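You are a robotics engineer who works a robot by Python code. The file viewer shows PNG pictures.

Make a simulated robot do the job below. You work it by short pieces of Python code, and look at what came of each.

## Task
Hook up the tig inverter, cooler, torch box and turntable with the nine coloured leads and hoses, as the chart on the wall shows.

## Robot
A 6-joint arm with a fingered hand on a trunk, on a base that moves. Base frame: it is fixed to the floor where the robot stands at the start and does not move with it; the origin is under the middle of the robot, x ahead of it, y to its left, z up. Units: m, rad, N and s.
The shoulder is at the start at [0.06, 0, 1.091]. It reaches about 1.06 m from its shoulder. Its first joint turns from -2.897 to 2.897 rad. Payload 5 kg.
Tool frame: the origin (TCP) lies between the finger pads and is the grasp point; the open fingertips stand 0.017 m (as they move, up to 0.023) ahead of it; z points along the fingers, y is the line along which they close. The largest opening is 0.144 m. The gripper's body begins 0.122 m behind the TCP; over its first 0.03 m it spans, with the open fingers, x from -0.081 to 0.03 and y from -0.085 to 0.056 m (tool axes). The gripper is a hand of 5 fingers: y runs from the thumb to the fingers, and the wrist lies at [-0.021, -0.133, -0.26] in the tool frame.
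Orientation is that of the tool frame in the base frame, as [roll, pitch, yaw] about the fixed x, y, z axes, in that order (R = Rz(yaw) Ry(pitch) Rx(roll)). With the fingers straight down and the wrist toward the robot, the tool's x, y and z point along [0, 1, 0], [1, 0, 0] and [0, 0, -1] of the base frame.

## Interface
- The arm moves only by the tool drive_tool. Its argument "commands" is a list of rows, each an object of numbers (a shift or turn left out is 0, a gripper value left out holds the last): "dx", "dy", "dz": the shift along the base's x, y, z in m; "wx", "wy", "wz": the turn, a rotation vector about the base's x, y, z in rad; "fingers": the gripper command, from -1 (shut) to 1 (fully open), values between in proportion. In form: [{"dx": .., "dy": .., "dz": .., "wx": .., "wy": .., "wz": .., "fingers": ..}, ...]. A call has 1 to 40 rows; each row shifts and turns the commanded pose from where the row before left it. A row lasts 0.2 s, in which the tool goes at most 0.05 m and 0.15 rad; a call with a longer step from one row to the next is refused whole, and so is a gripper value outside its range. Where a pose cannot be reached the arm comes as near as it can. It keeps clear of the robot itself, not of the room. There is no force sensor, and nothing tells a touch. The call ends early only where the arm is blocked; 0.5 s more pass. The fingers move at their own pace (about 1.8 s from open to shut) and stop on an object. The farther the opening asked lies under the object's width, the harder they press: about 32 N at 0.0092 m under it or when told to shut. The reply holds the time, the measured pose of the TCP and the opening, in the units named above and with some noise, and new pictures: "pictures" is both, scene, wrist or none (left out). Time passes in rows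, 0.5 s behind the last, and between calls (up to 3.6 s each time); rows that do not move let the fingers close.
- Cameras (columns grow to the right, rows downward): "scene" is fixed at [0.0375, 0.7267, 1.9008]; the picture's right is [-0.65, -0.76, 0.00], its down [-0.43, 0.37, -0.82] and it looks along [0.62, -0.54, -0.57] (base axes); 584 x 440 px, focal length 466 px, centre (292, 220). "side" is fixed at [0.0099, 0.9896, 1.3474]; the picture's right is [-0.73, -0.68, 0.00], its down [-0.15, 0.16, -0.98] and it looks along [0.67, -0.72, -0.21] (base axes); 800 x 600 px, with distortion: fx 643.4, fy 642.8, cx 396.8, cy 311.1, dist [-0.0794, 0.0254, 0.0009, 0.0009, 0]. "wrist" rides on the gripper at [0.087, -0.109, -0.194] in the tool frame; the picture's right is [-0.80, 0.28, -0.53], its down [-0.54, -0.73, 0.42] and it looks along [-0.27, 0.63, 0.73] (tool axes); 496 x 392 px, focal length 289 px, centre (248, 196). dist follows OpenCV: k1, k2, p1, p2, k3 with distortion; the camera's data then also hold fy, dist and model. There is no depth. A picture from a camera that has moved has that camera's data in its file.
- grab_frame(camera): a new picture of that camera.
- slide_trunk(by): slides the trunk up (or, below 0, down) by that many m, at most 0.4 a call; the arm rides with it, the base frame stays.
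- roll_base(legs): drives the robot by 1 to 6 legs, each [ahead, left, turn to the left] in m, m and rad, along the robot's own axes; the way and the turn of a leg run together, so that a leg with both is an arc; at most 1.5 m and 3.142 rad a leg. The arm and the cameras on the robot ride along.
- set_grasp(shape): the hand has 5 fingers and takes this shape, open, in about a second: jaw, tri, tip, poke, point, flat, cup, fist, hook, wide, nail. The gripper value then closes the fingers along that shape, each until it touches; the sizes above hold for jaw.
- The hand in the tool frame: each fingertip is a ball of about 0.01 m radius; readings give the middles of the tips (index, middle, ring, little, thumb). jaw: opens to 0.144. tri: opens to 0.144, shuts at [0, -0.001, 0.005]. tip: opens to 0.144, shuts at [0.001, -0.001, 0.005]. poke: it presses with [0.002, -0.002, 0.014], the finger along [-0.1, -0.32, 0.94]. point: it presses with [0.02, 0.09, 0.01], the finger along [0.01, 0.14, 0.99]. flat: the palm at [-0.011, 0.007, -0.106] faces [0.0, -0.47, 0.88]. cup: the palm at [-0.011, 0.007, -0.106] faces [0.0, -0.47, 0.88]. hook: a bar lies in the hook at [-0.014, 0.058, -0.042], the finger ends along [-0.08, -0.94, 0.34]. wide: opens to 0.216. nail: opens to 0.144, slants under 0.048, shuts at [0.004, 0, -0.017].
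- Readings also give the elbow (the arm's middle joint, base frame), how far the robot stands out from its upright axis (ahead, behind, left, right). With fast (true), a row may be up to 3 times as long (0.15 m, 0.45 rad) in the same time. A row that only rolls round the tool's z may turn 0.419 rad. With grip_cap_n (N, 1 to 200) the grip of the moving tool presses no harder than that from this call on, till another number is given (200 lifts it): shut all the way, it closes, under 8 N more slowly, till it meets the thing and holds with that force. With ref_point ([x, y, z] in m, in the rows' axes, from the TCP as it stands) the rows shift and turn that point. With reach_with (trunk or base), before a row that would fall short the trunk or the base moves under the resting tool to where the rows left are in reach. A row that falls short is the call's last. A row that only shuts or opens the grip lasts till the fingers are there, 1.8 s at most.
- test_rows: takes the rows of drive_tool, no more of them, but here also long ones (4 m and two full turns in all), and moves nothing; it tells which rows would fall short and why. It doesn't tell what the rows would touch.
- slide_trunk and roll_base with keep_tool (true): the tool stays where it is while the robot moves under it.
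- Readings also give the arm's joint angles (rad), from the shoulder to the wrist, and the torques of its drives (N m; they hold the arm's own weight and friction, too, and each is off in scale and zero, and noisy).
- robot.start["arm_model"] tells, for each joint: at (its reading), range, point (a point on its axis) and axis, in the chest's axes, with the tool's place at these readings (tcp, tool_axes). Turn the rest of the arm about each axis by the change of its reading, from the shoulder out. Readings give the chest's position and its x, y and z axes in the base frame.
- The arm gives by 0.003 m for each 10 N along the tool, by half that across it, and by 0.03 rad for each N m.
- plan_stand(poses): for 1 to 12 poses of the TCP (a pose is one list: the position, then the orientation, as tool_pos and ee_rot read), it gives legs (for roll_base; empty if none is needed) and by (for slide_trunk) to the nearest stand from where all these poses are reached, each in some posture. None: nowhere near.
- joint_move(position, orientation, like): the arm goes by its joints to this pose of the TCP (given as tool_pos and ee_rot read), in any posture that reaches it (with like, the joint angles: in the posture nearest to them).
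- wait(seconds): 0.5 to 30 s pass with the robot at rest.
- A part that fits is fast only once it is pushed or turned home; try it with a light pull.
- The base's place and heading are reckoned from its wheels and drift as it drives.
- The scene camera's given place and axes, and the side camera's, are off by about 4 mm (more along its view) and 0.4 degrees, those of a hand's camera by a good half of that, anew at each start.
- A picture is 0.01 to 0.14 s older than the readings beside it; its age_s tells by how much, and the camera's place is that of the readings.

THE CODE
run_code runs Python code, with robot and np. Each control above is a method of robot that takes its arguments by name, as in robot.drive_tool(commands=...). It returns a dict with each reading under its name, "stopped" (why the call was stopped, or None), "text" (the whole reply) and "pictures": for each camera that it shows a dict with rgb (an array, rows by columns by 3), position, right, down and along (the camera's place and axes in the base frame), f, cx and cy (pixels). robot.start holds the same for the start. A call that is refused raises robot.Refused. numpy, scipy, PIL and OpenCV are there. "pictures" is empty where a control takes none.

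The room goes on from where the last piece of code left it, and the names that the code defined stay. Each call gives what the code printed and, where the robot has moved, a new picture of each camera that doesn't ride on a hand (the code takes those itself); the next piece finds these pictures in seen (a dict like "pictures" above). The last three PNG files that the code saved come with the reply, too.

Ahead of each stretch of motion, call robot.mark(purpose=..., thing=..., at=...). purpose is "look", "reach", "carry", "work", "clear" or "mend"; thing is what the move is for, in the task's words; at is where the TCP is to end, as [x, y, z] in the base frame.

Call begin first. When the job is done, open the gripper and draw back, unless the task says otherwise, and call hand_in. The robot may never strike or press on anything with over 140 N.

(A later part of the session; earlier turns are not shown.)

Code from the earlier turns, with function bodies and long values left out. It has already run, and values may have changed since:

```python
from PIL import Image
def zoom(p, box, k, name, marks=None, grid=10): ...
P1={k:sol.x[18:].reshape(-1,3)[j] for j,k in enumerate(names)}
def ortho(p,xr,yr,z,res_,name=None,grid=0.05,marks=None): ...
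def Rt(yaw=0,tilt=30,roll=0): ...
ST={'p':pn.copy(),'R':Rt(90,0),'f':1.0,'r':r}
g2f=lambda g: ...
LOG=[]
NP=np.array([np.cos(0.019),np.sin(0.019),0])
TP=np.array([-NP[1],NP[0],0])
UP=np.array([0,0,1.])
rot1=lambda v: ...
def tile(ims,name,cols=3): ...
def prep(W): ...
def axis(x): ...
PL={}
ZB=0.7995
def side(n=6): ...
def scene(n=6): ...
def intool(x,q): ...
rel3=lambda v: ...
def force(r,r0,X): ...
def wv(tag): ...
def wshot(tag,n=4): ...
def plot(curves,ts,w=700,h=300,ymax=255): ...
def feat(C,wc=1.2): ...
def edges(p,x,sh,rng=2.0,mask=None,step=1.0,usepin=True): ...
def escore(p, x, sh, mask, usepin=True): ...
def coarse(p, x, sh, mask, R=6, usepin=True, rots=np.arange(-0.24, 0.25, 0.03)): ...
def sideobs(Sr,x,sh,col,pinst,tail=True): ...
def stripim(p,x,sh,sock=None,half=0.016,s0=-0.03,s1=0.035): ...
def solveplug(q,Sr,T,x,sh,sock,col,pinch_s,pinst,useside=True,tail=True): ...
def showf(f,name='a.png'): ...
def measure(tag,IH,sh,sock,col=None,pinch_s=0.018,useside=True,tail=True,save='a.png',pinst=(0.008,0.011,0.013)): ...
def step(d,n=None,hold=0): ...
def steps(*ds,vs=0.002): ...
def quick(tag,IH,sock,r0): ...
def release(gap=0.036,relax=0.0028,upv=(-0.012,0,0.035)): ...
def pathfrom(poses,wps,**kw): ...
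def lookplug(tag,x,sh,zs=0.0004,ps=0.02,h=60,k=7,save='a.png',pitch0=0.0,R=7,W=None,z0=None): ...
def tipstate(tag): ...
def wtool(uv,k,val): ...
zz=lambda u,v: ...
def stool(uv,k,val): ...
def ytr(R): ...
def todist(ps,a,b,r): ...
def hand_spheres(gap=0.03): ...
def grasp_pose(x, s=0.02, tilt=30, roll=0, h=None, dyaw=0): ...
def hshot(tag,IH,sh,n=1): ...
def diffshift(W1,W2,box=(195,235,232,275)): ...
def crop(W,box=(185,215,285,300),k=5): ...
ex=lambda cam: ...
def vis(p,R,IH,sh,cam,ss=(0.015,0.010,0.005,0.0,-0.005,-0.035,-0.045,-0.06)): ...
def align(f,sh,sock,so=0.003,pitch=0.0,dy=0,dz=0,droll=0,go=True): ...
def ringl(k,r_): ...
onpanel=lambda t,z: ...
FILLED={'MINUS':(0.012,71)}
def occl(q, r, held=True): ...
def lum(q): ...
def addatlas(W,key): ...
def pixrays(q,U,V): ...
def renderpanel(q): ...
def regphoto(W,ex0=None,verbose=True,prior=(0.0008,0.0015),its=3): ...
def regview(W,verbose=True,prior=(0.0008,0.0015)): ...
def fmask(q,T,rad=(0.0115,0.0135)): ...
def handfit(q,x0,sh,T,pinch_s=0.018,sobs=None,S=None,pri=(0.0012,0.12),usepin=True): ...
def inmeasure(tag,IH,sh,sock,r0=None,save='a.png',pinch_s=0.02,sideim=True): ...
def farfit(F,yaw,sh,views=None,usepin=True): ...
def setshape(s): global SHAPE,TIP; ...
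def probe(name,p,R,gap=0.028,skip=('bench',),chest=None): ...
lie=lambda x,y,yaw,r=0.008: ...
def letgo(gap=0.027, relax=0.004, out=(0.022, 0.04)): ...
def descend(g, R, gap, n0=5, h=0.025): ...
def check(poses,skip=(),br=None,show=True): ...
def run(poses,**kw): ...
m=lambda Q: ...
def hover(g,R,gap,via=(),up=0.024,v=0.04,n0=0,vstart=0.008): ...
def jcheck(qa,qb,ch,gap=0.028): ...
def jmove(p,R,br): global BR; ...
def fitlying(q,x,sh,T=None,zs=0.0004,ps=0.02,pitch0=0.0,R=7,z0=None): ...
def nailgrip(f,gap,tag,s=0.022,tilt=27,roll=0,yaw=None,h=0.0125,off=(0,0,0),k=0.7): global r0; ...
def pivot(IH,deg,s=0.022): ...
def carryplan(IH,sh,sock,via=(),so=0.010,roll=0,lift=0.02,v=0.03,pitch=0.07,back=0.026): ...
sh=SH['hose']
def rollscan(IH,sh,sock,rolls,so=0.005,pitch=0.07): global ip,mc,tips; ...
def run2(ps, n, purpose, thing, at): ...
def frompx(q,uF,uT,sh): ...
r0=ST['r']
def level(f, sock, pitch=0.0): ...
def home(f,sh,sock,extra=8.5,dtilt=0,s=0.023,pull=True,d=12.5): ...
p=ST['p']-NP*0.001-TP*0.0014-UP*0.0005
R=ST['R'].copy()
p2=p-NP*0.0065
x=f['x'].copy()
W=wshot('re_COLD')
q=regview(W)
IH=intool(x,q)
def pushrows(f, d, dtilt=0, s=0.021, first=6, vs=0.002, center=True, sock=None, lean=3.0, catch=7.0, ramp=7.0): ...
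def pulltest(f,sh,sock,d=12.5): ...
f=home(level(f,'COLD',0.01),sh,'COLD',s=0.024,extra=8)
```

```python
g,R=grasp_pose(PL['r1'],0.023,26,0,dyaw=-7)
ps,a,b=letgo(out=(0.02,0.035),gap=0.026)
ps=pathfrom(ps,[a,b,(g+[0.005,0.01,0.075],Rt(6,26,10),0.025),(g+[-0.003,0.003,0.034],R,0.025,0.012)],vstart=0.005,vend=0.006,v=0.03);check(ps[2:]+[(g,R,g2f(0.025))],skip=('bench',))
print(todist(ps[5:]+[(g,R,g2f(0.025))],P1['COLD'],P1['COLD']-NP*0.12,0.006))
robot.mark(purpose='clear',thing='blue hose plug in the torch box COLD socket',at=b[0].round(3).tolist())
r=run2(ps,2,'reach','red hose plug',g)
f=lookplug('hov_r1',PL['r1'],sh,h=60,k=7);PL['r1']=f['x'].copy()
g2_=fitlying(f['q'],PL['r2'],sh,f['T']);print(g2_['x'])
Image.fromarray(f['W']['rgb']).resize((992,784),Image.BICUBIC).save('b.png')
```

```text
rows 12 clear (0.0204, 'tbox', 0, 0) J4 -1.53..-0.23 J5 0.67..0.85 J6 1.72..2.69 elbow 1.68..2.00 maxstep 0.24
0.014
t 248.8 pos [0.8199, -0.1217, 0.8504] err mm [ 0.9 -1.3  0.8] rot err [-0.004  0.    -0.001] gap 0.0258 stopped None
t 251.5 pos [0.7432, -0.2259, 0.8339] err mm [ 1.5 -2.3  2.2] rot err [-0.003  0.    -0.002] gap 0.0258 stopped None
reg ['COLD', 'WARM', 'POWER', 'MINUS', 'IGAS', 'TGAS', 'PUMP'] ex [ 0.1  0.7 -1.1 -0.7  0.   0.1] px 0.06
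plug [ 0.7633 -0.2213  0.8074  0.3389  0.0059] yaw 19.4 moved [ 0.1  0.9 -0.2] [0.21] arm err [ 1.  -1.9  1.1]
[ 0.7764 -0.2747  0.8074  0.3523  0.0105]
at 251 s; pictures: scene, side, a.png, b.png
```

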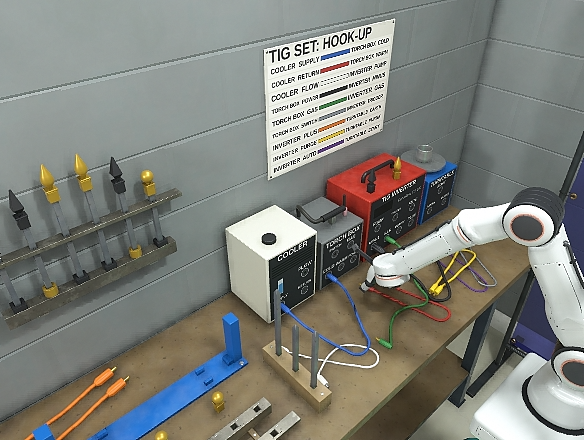

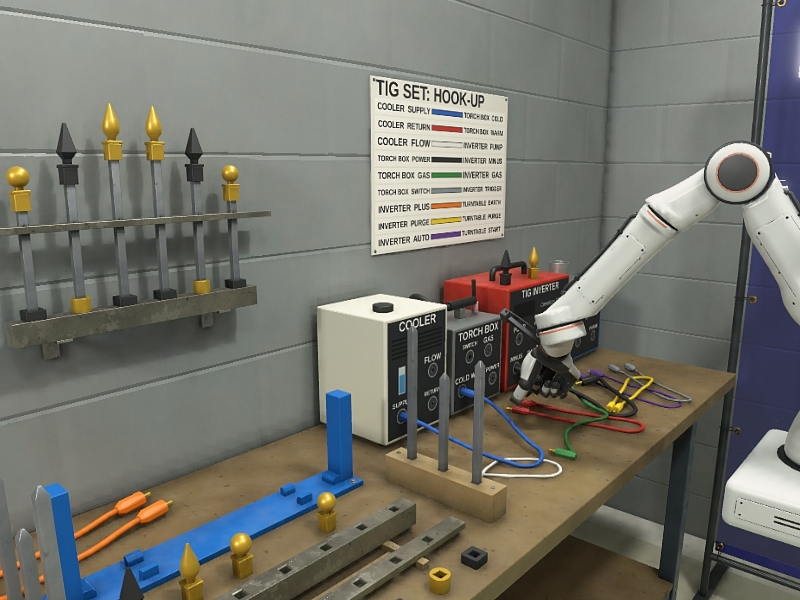

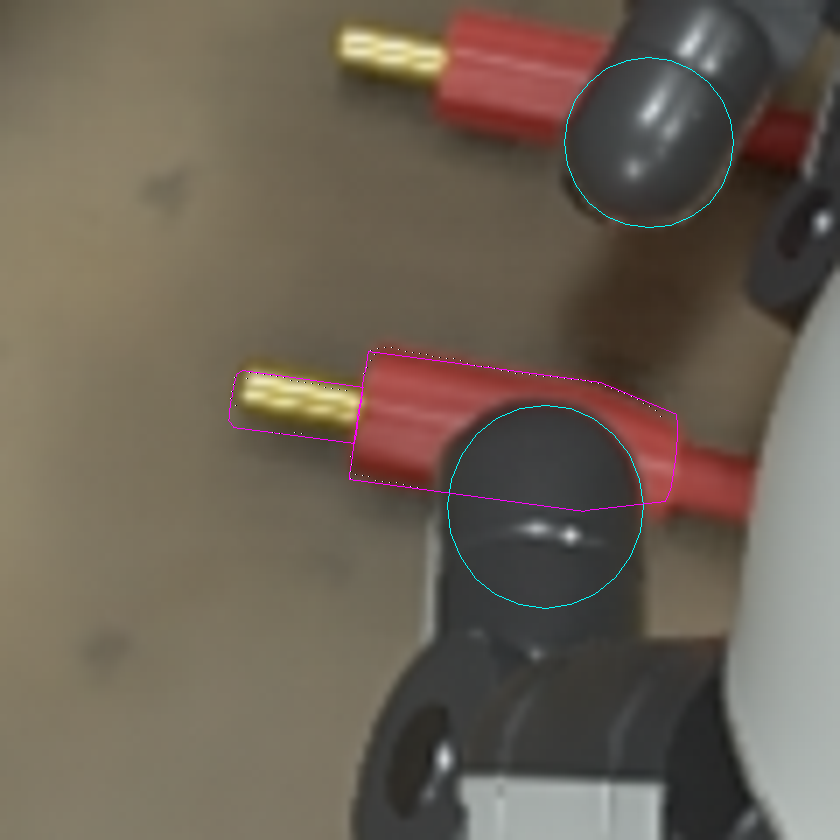

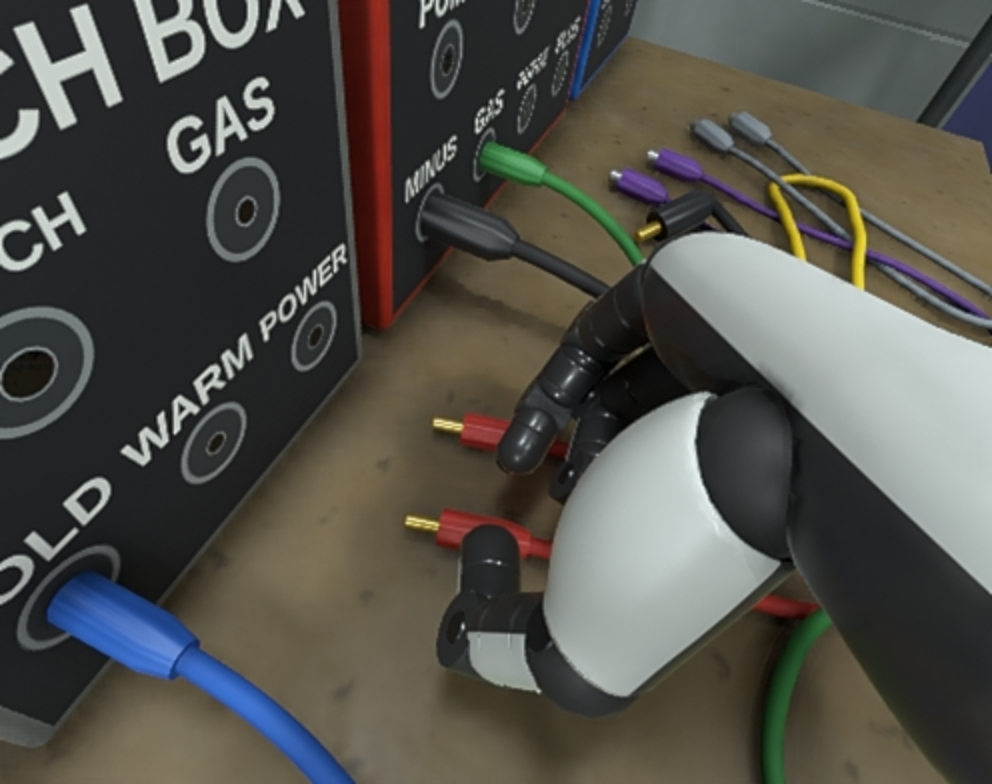

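```python
f=nailgrip(f,0.025,'grip_r1',s=0.023,tilt=26,roll=-1,yaw=10,h=0.0105,off=(0,0.002,0))
IHg=f['IH'];IH=pivot(IHg,5,0.024);S=side(4);rollscan(IH,sh,'RETURN',(18,25,32,38,42,46),pitch=0.02)
```

```text
rows 5 clear (0.0861, 'tbox', 0, 1) J4 -1.58..-1.51 J5 0.81..0.83 J6 2.62..2.71 elbow 2.00..2.00 maxstep 0.04
t 254.4 pos [0.7461, -0.2252, 0.7957] err mm [ 1.5 -1.   2.4] rot err [ 0.001  0.001 -0.005] gap 0.0115 stopped None
tips [[0.0048, 0.0134, -0.0159], [0.0049, -0.0188, -0.018]] force [ 2.9 -0.9 -1. ]
reg ['WARM', 'POWER', 'MINUS', 'IGAS', 'TGAS'] ex [ 0.2  0.2  0.2  0.3 -0.5  0.7] px 0.07
plug [ 0.762  -0.2188  0.8073  0.2965 -0.0018] yaw 17.0 moved [-1.3  2.5 -0.1] [0.13] arm err [ 0.8 -1.8  0.8]
tips over bench mm [11.3 12.6]
IH [21.6 -4.  -4.2] [ 0.8919 -0.1272  0.4341]
18 [-6.5 19.9 17.5] side [-12.4 -10.9 -10.   -8.5  15.1  13.6] scene [-16.4 -16. ]
rows 1 clear (0.0021, 'cooler', 63, 0) J4 -0.87..-0.87 J5 1.25..1.25 J6 2.17..2.17 elbow 1.29..1.29 maxstep 0.00
25 [-6.7 18.9 24.4] side [-7.8 -7.1 -6.8 -6.4 15.2 13.6] scene [-12.  -12.3]
rows 1 clear (0.0025, 'cooler', 10, 0) J4 -0.72..-0.72 J5 1.14..1.14 J6 2.14..2.14 elbow 1.34..1.34 maxstep 0.00
32 [-7.  17.8 31.3] side [-2.  -2.6 -3.5 -4.3 15.2 13.6] scene [ -9.4 -12.3]
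rows 1 clear (0.0025, 'cooler', 10, 0) J4 -0.56..-0.56 J5 1.03..1.03 J6 2.08..2.08 elbow 1.39..1.39 maxstep 0.00
38 [-7.5 16.8 37.2] side [ 2.7  1.2 -0.7 -2.6 15.3 13.6] scene [ -8.6 -11.8]
rows 1 clear (0.0026, 'cooler', 10, 0) J4 -0.40..-0.40 J5 0.96..0.96 J6 2.00..2.00 elbow 1.43..1.43 maxstep 0.00
42 [-7.9 16.1 41.2] side [ 5.1  3.6  1.1 -1.4 15.3 13.6] scene [ -8.5 -11.4]
rows 1 clear (0.0011, 'cooler', 63, 0) J4 -0.29..-0.29 J5 0.92..0.92 J6 1.93..1.93 elbow 1.45..1.45 maxstep 0.00
46 [-8.4 15.2 45.1] side [ 7.5  5.3  2.4 -0.3 15.3 13.6] scene [ -8.5 -12.3]
rows 1 clear (0.0026, 'cooler', 10, 0) J4 -0.18..-0.18 J5 0.88..0.88 J6 1.85..1.85 elbow 1.47..1.47 maxstep 0.00
at 254 s; pictures: scene, side, a.png
```

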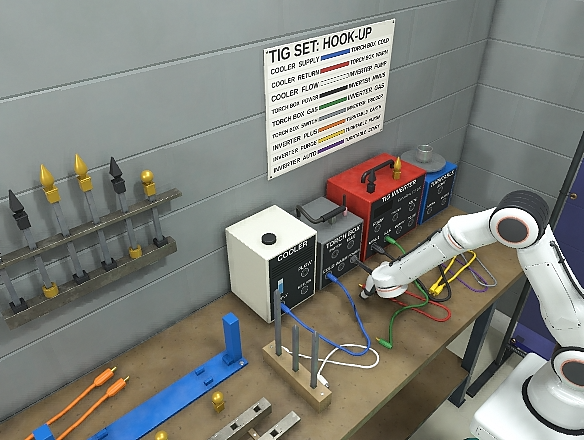

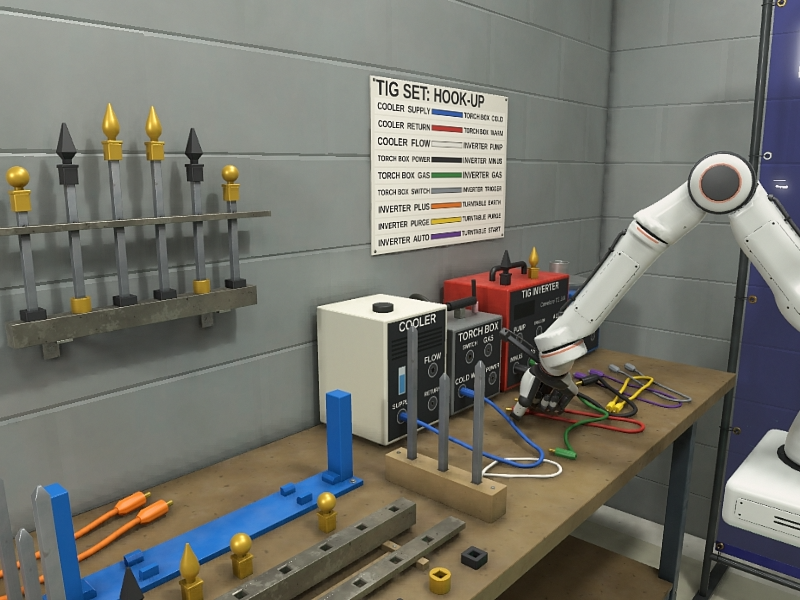

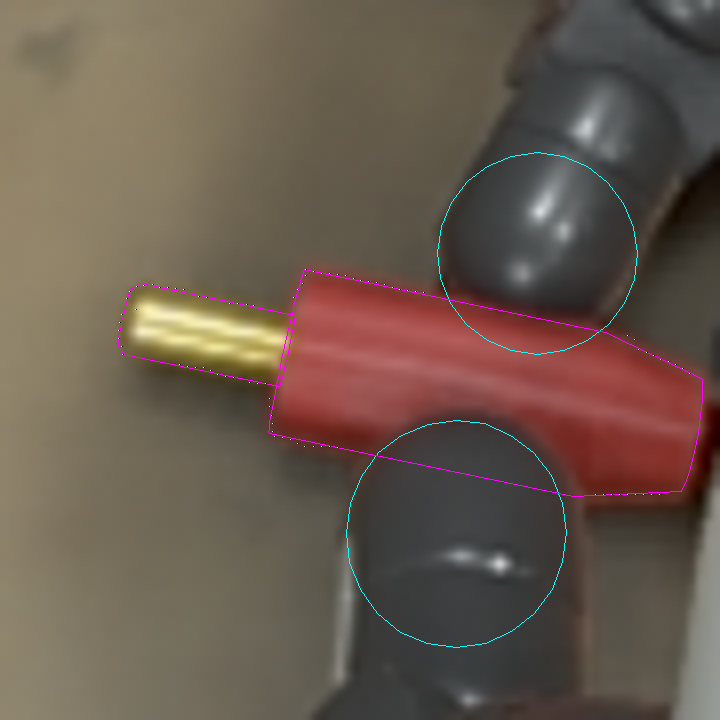

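```python
IH=(np.array([0.0225,-0.0028,-0.005]),np.array([0.925,-0.06,0.375]));IH=(IH[0],IH[1]/np.linalg.norm(IH[1]))
ps=carryplan(IH,sh,'RETURN',roll=41,so=0.008,lift=0.02,via=[((0.742,-0.20,0.872),Rt(8,26,2)),((0.74,-0.11,0.888),Rt(6,25,12)),((0.752,-0.025,0.872),Rt(0,22,33))],pitch=0.03,back=0.022,v=0.032)
print([todist([p],P1['COLD']-NP*0.04,np.array([0.70,-0.10,0.835]),0.004) for p in ps])
robot.mark(purpose='carry',thing='red hose plug to the cooler RETURN socket',at=ps[-1][0].round(3).tolist())
```

```text
end [ 0.7964 -0.0139  0.8468] [-2.2 21.4 40.7]
rows 15 clear (0.0033, 'cooler', 63, 14) J4 -1.50..-0.29 J5 0.71..0.92 J6 1.96..2.61 elbow 1.52..2.00 maxstep 0.17
[0.0454, 0.0468, 0.0483, 0.0477, 0.0456, 0.0439, 0.0416, 0.039, 0.0351, 0.0308, 0.0189, 0.013, 0.0121, 0.011, 0.011, 0.011]
at 254 s; pictures: none, as the robot has not moved
```

```python
r=run(ps,grip_cap_n=200)
f=measure('so_RETURN',IH,sh,'RETURN','red',pinch_s=0.023,pinst=(0.011,0.0125,0.014));print(f['IH'])
Image.fromarray(f['W']['rgb']).resize((744,588),Image.BICUBIC).save('b.png')
```

```text
t 258.0 pos [0.7974, -0.0132, 0.8464] err mm [ 1.   0.7 -0.4] rot err [ 0.002  0.    -0.   ] gap 0.0078 stopped None
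reg ['FLOW'] ex [-0.1  0.2  0.   0.1  0.   0. ] px 0.0
photo reg n 8253 ex [ 0.   0.4 -0.6 -0.8 -0.8 -0.1] corr 0.977
wrist only [-6.9  1.2 -1.9] [-0.2 -0.3] [0.1] 74.6
with side  [-6.6  1.3 -2.3] [-0.6  1.9] [0.09] 76.8 [-0.05, -0.03, 0.04, -0.61, -0.32]
tool tilt 16.0 fingers [[0.0045, 0.0133, -0.0153], [0.0038, -0.0172, -0.018]] arm err [ 1.7  0.4 -0.4]
(array([ 0.0214, -0.0023, -0.0031]), array([ 0.9272, -0.0542,  0.3706]))
at 261 s; pictures: scene, side, a.png, b.png
```

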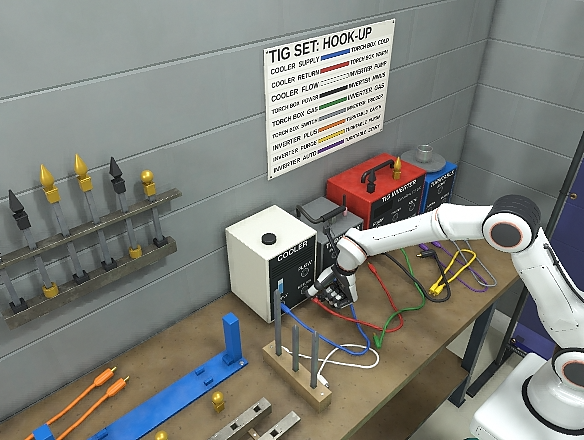

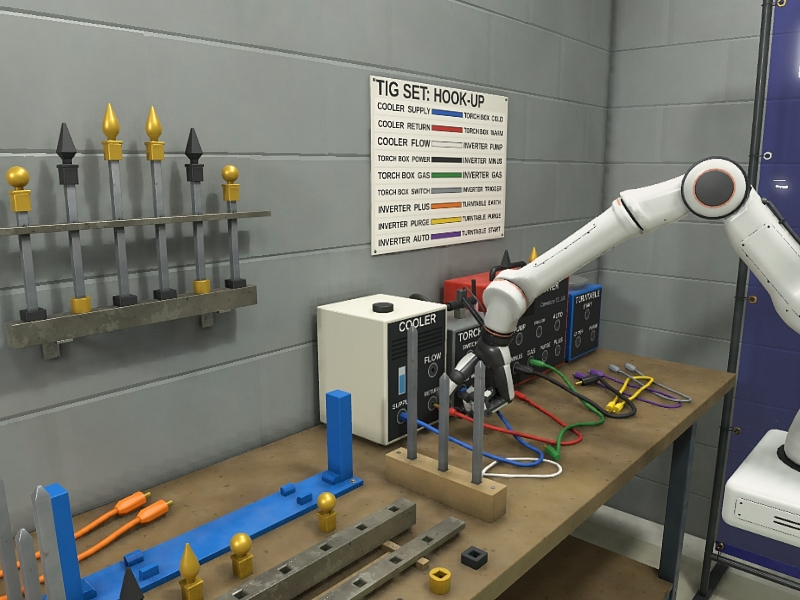

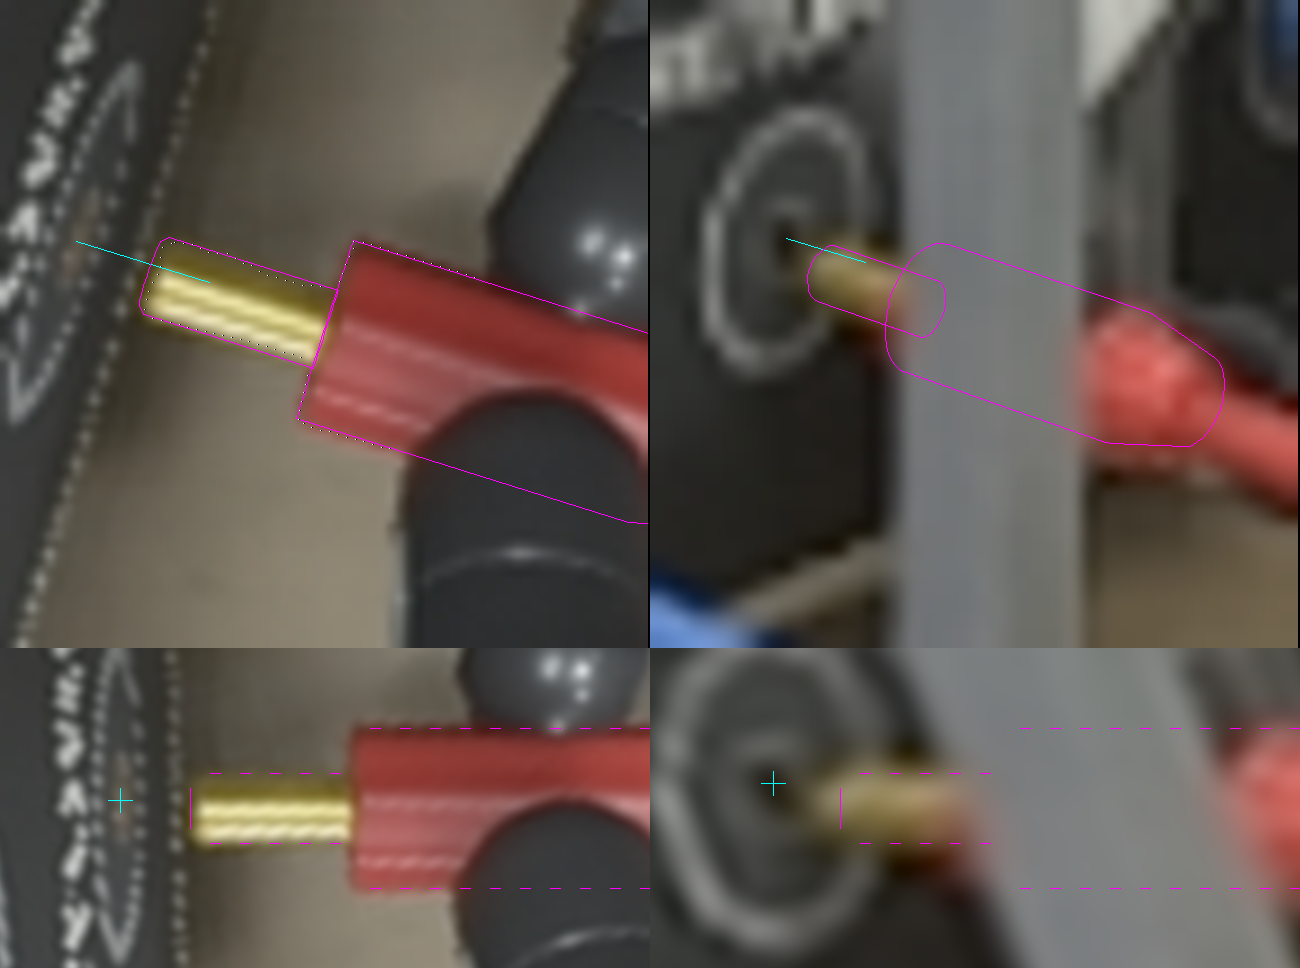

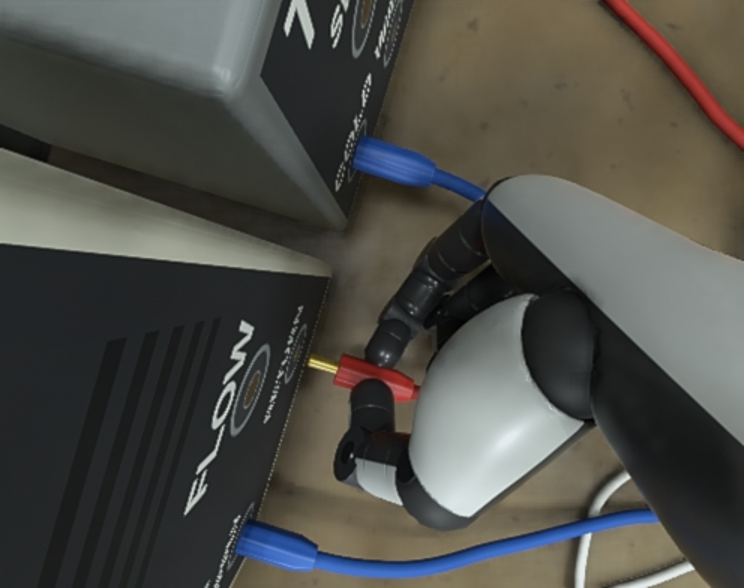

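```python
def feel(f,sh,sock,dy=None,dz=None,depth=3.2):
    global r0
    e=rel3(f['tip']-P1[sock]);dy=-e[1] if dy is None else dy;dz=-e[2] if dz is None else dz;r0=ST['r'];a=max(0.3,-e[0]-3.0)
    r=run(steps((a,dy,dz),(-e[0]-a+depth,0,0),vs=0.0018));return inmeasure('t1_'+sock,f['IH'],sh,sock,r0)
robot.mark(purpose='work',thing='red hose plug into the cooler RETURN socket',at=(ST['p']+NP*0.023).round(3).tolist())
f=feel(f,sh,'RETURN',-1.2,2.2)
```

```text
t 262.5 pos [0.8058, -0.0144, 0.8489] err mm [-0.4  0.6 -0.1] rot err [ 0.001  0.    -0.002] gap 0.0079 stopped None
photo reg n 5944 ex [-0.4  0.3 -0.7  1.2 -0.3  0.2] corr 0.964
face-socket [-15.    0.1  -0.4] tip [ 1.   0.5 -0.4] face if no slip [-14.5  -0.9  -0.2] [ 1.4 -0. ] [0.12]
fingers [[0.0045, 0.0133, -0.0153], [0.0048, -0.0157, -0.019]] arm err [ 0.1 -0.7  0. ] force [-0.2  0.2  0.5]
at 263 s; pictures: scene, side, a.png
```

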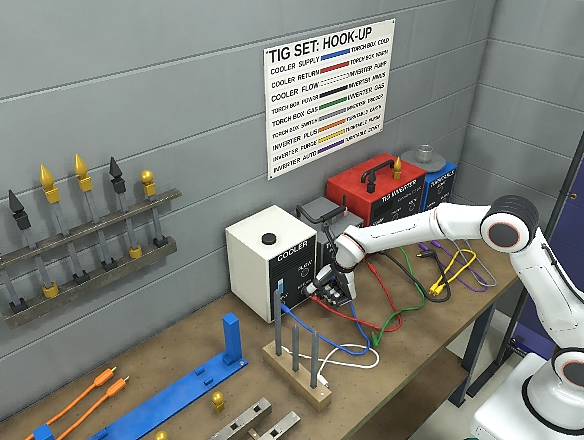

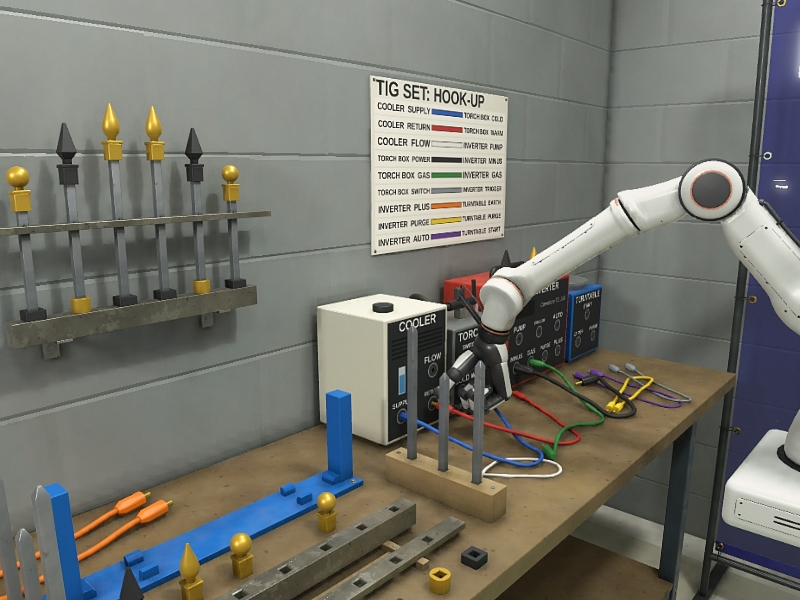

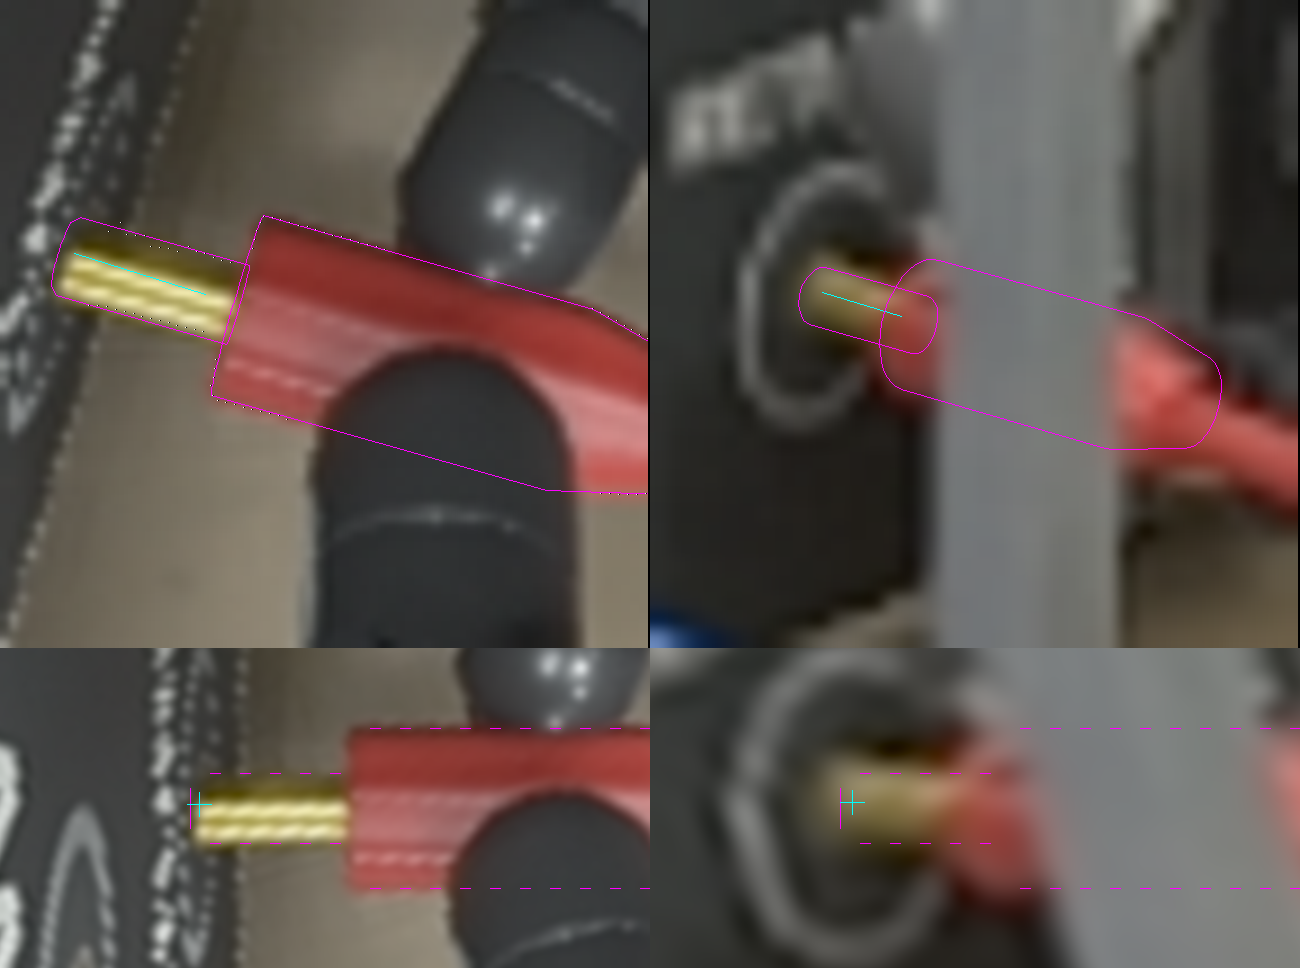

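```python
r=run(steps((4,-0.3,0),vs=0.002));F_=force(r,r0,P1['RETURN'])[0];print(F_)
f=inmeasure('t1b_RETURN',f['IH'],sh,'RETURN',r0,save=None)
if F_[0]>-3.5 and (f['tip']-P1['RETURN'])@NP>0.003:
    f=home(level(f,'RETURN',0.03),sh,'RETURN',s=0.022,extra=8,dtilt=2)
```

```text
t 263.8 pos [0.8083, -0.015, 0.8494] err mm [-1.9  0.2  0.4] rot err [ 0.    -0.002 -0.003] gap 0.0076 stopped None
[-1.6  0.1 -0.6]
photo reg n 4974 ex [ 0.3 -1.  -0.1 -1.3 -0.4 -1.3] corr 0.959
face-socket [-11.7  -0.3  -0.9] tip [ 4.3 -0.1 -1.1] face if no slip [-11.7  -0.3  -0.5] [ 0.9 -0.9] [0.17]
fingers [[0.0045, 0.0133, -0.0153], [0.0048, -0.0157, -0.019]] arm err [-0.6 -0.7 -0.2] force [-1.6  0.1 -0.6]
push [20.1  2.6  3.3]
t 266.2 pos [0.8237, -0.0145, 0.8517] err mm [-6.6 -2.2 -0.6] rot err [-0.003  0.006 -0.008] gap 0.0061 stopped None
photo reg n 2319 ex [ 0.9  0.1 -1.5  0.  -1.1 -0.1] corr 0.839
face-socket [ 0.7 -0.7  3.5] tip [16.7 -0.7  4.2] face if no slip [ 2.1 -0.5  3.4] [0.  2.6] [0.12]
fingers [[0.0038, 0.013, -0.0146], [0.0016, -0.0149, -0.0194]] arm err [-6.6 -2.9 -0.1] force [-19.   -3.8   0.1]
t 267.3 pos [0.8224, -0.0152, 0.8512] err mm [ 4.6 -0.4  1.3] rot err [-0.001 -0.    -0.001] gap 0.0048 stopped None
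photo reg n 3066 ex [-0.1 -0.7 -0.8 -1.  -0.   0.1] corr 0.925
face-socket [-0.2 -0.2  2.6] tip [15.8 -0.3  3.4] face if no slip [-0.9 -0.3  2.5] [-0.3  2.7] [0.13]
fingers [[0.0049, 0.0126, -0.0155], [0.003, -0.0145, -0.0184]] arm err [ 4.3 -0.3  1.2] force [ 5.1 -0.  -0.6]
at 267 s; pictures: scene, side, b.png, a.png
```

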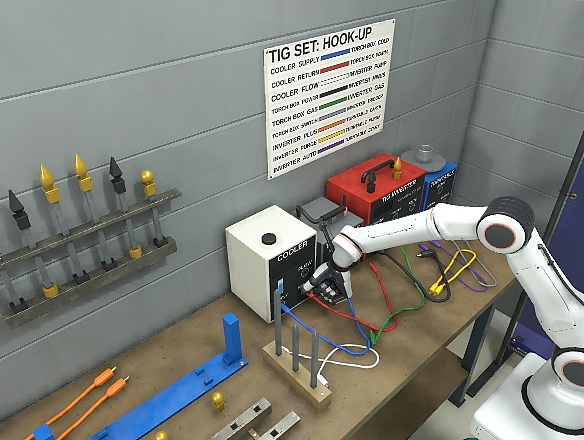

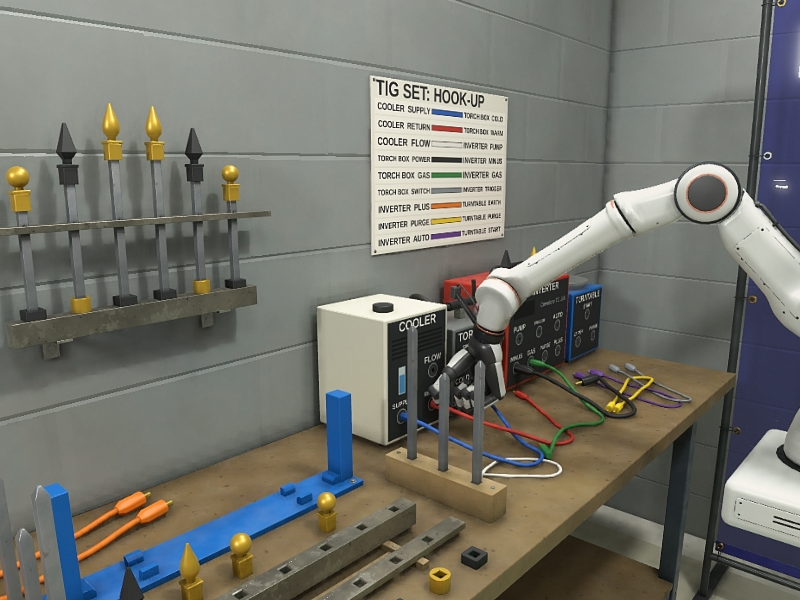

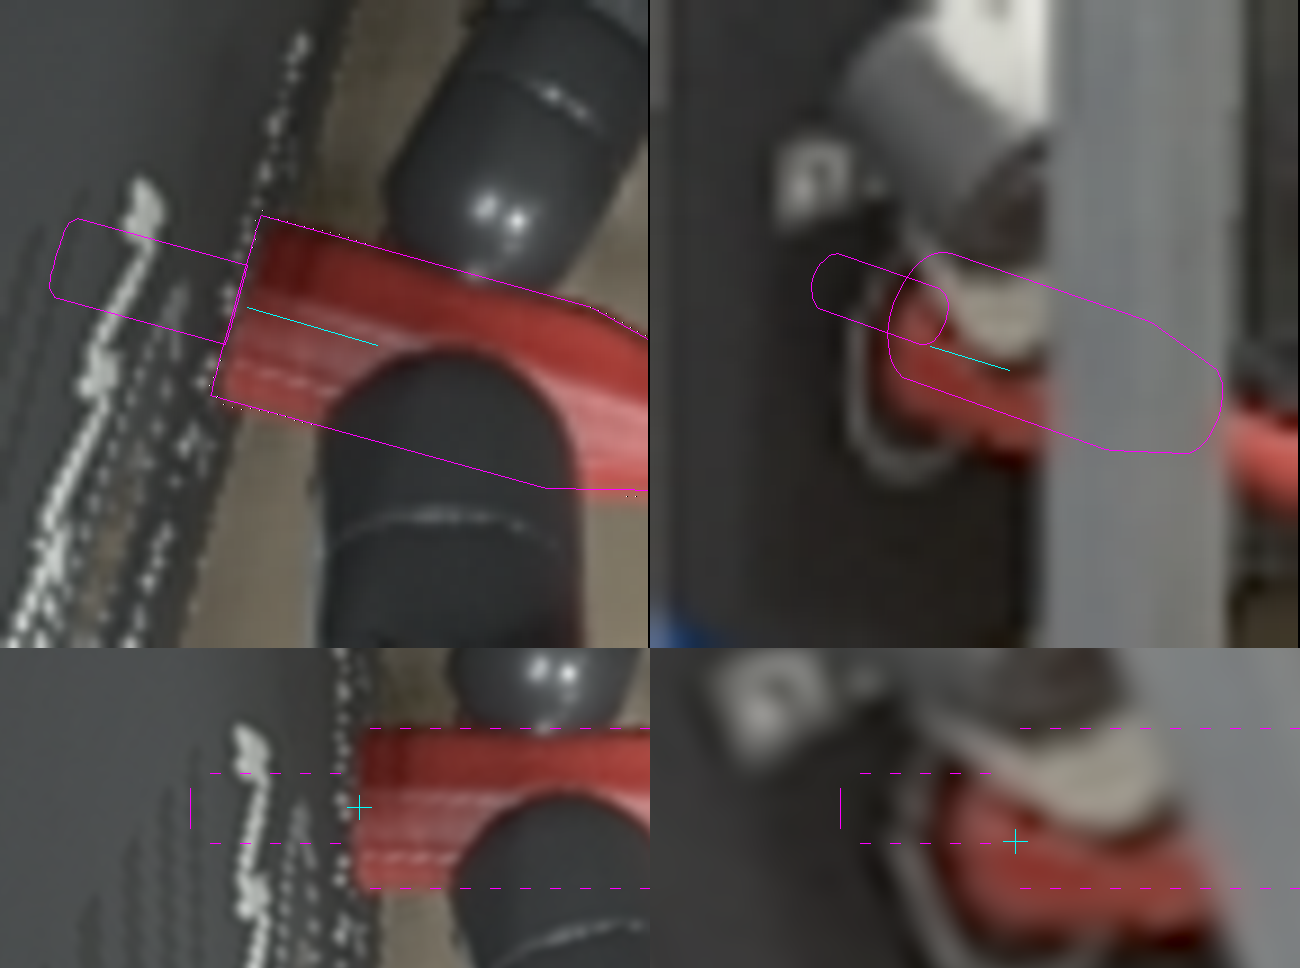

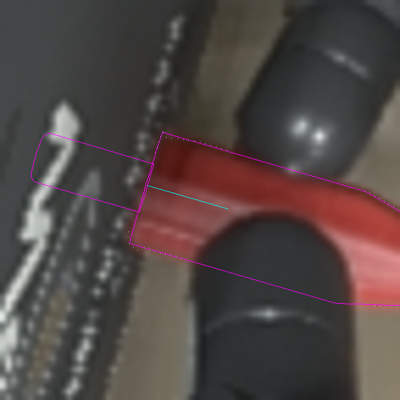

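```python
S=side(8);C=scene(8);q=f['q']
tile([ortho(C,(0.42,0.9),(-0.62,0.22),ZB+0.005,0.0008)],'b.png',1)
zoom(S,(470,340,710,490),5,'c.png')
Image.fromarray(LOG[-1]['rgb']).resize((744,588),Image.BICUBIC).save('a.png')
```

```text
at 267 s; pictures: b.png, c.png, a.png
```

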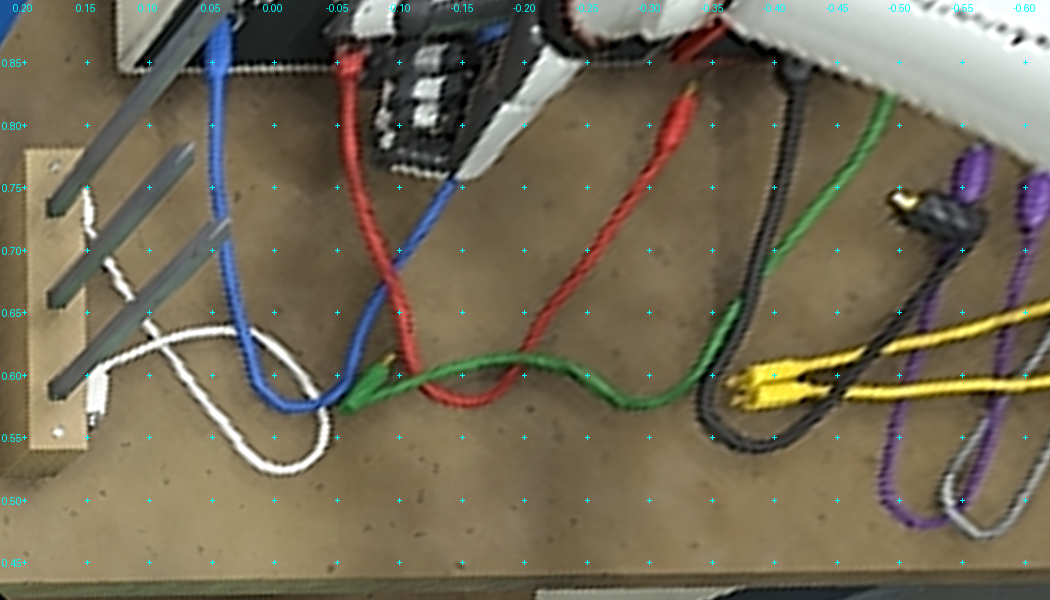

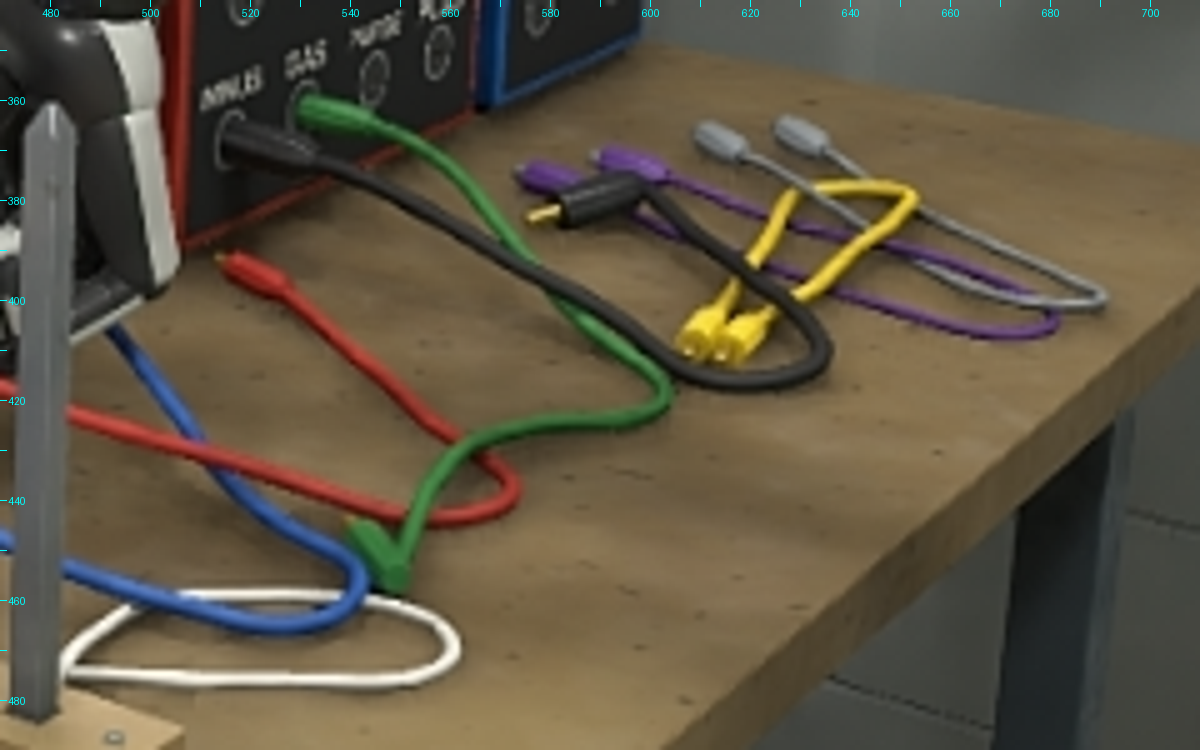

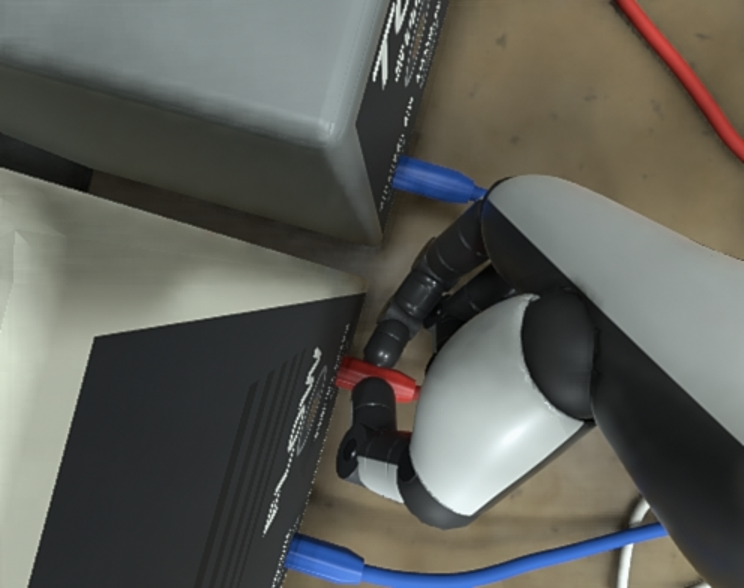

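```python
g_=farfit((0.815,-0.327),-25,sh);PL['r2']=g_['x'];tile(g_['ims'],'a.png',2)
for yaw,tilt,s_ in[(-18,27,0.024),(-22,27,0.024),(-26,28,0.024),(-22,27,0.027),(-30,28,0.025)]:
    g,R=grasp_pose(PL['r2'],s_,tilt,0,h=0.0105,dyaw=yaw-np.degrees(PL['r2'][3]));g=g-[0,0,0.0025];probe('r2',g,R,0.025)
    print('  plug',todist([(g,R,g2f(0.025))],P1['MINUS'],P1['MINUS']-NP*0.04,0.012),'tail',todist([(g,R,g2f(0.025))],P1['MINUS']-NP*0.04,P1['MINUS']-NP*0.052,0.008),'cord',todist([(g,R,g2f(0.025))],P1['MINUS']-NP*0.052,np.array([0.68,-0.358,0.83]),0.0045))
```

```text
[ 0.8136 -0.3235  0.8077 -0.3886 -0.0016] yaw -22.3 [0.11, 0.06]
r2 [ 0.796 -0.315  0.794] [-18.  27.   0.] J1 0.76 el 1.60 J4 2.45 J5 -1.14 J6 0.01 (0.0055, 'tbox', 63) | J1 0.76 el 1.60 J4 -1.32 J5 1.14 J6 2.53 (0.0055, 'tbox', 63)
  plug 0.022 tail 0.0153 cord -0.0066
r2 [ 0.796 -0.315  0.794] [-22.  27.   0.] J1 0.79 el 1.55 J4 2.52 J5 -1.21 J6 0.05 (-0.002, 'tbox', 63) | J1 0.79 el 1.55 J4 -1.29 J5 1.21 J6 2.52 (-0.002, 'tbox', 63)
  plug 0.0245 tail 0.0181 cord -0.0076
r2 [ 0.796 -0.315  0.794] [-26.  28.   0.] J1 0.82 el 1.51 J4 2.57 J5 -1.28 J6 0.11 (-0.0062, 'tbox', 63) | J1 0.82 el 1.51 J4 -1.29 J5 1.28 J6 2.54 (-0.0062, 'tbox', 63)
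  plug 0.0274 tail 0.0217 cord -0.008
r2 [ 0.793 -0.314  0.794] [-22.  27.   0.] J1 0.78 el 1.56 J4 2.52 J5 -1.21 J6 0.05 (0.0006, 'tbox', 63) | J1 0.78 el 1.56 J4 -1.29 J5 1.21 J6 2.53 (0.0006, 'tbox', 63)
  plug 0.027 tail 0.0207 cord -0.0083
r2 [ 0.795 -0.315  0.794] [-30.  28.   0.] J1 0.85 el 1.46 J4 2.63 J5 -1.35 J6 0.15 (-0.0115, 'tbox', 63) | J1 0.85 el 1.46 J4 -1.27 J5 1.35 J6 2.53 (-0.0115, 'tbox', 63)
  plug 0.0307 tail 0.0255 cord -0.0076
at 267 s; pictures: a.png
```

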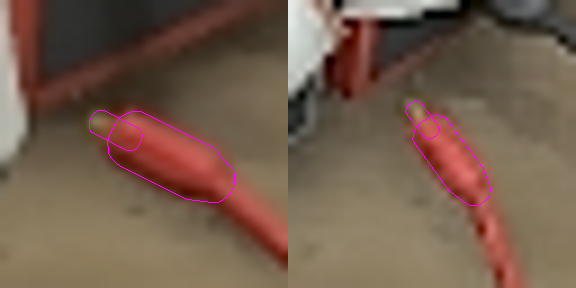

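```python
g,R=grasp_pose(PL['r2'],0.024,27,0,h=0.0105,dyaw=-16-np.degrees(PL['r2'][3]))
ps,a,b=letgo(out=(0.022,0.04),gap=0.026)
ps=pathfrom(ps,[a,b,((0.765,-0.13,0.925),Rt(-4,26,22),0.026),((0.772,-0.25,0.895),Rt(-12,27,5),0.026),(g+[-0.006,0.012,0.036],R,0.026,0.012)],vstart=0.005,vend=0.006,v=0.04);check(ps[2:],skip=('bench',))
print(todist(ps[2:],P1['COLD'],P1['COLD']-NP*0.1,0.008),todist(ps[5:],P1['MINUS']-NP*0.052,np.array([0.68,-0.358,0.83]),0.0045))
robot.mark(purpose='clear',thing='red hose plug in the cooler RETURN socket',at=b[0].round(3).tolist())
r=run2(ps,2,'reach','second red hose plug',g)
f=lookplug('hov_r2',PL['r2'],sh,h=60,k=7);PL['r2']=f['x'].copy()
```

```text
rows 18 clear (0.0145, 'cooler', 10, 0) J4 -1.30..-0.31 J5 0.73..1.16 J6 2.01..2.48 elbow 1.59..1.77 maxstep 0.19
0.0066 0.0076
t 269.2 pos [0.8233, -0.0143, 0.8493] err mm [ 1.5  0.4 -0.6] rot err [-0.002  0.002 -0.001] gap 0.0277 stopped None
t 273.6 pos [0.791, -0.303, 0.8317] err mm [ 1.3 -0.4 -0.6] rot err [ 0.003  0.    -0.001] gap 0.0264 stopped None
reg ['TGAS'] ex [-0.1 -0.2  0.  -0.1  0.  -0. ] px 0.0
photo reg n 13341 ex [ 0.2 -0.6 -1.1  1.1 -0.3 -0.7] corr 0.963
plug [ 0.8144 -0.3233  0.8077 -0.3979 -0.0183] yaw -22.8 moved [0.8 0.2 0. ] [0.24] arm err [ 1.3 -0.3 -0.9]
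at 274 s; pictures: scene, side, a.png
```

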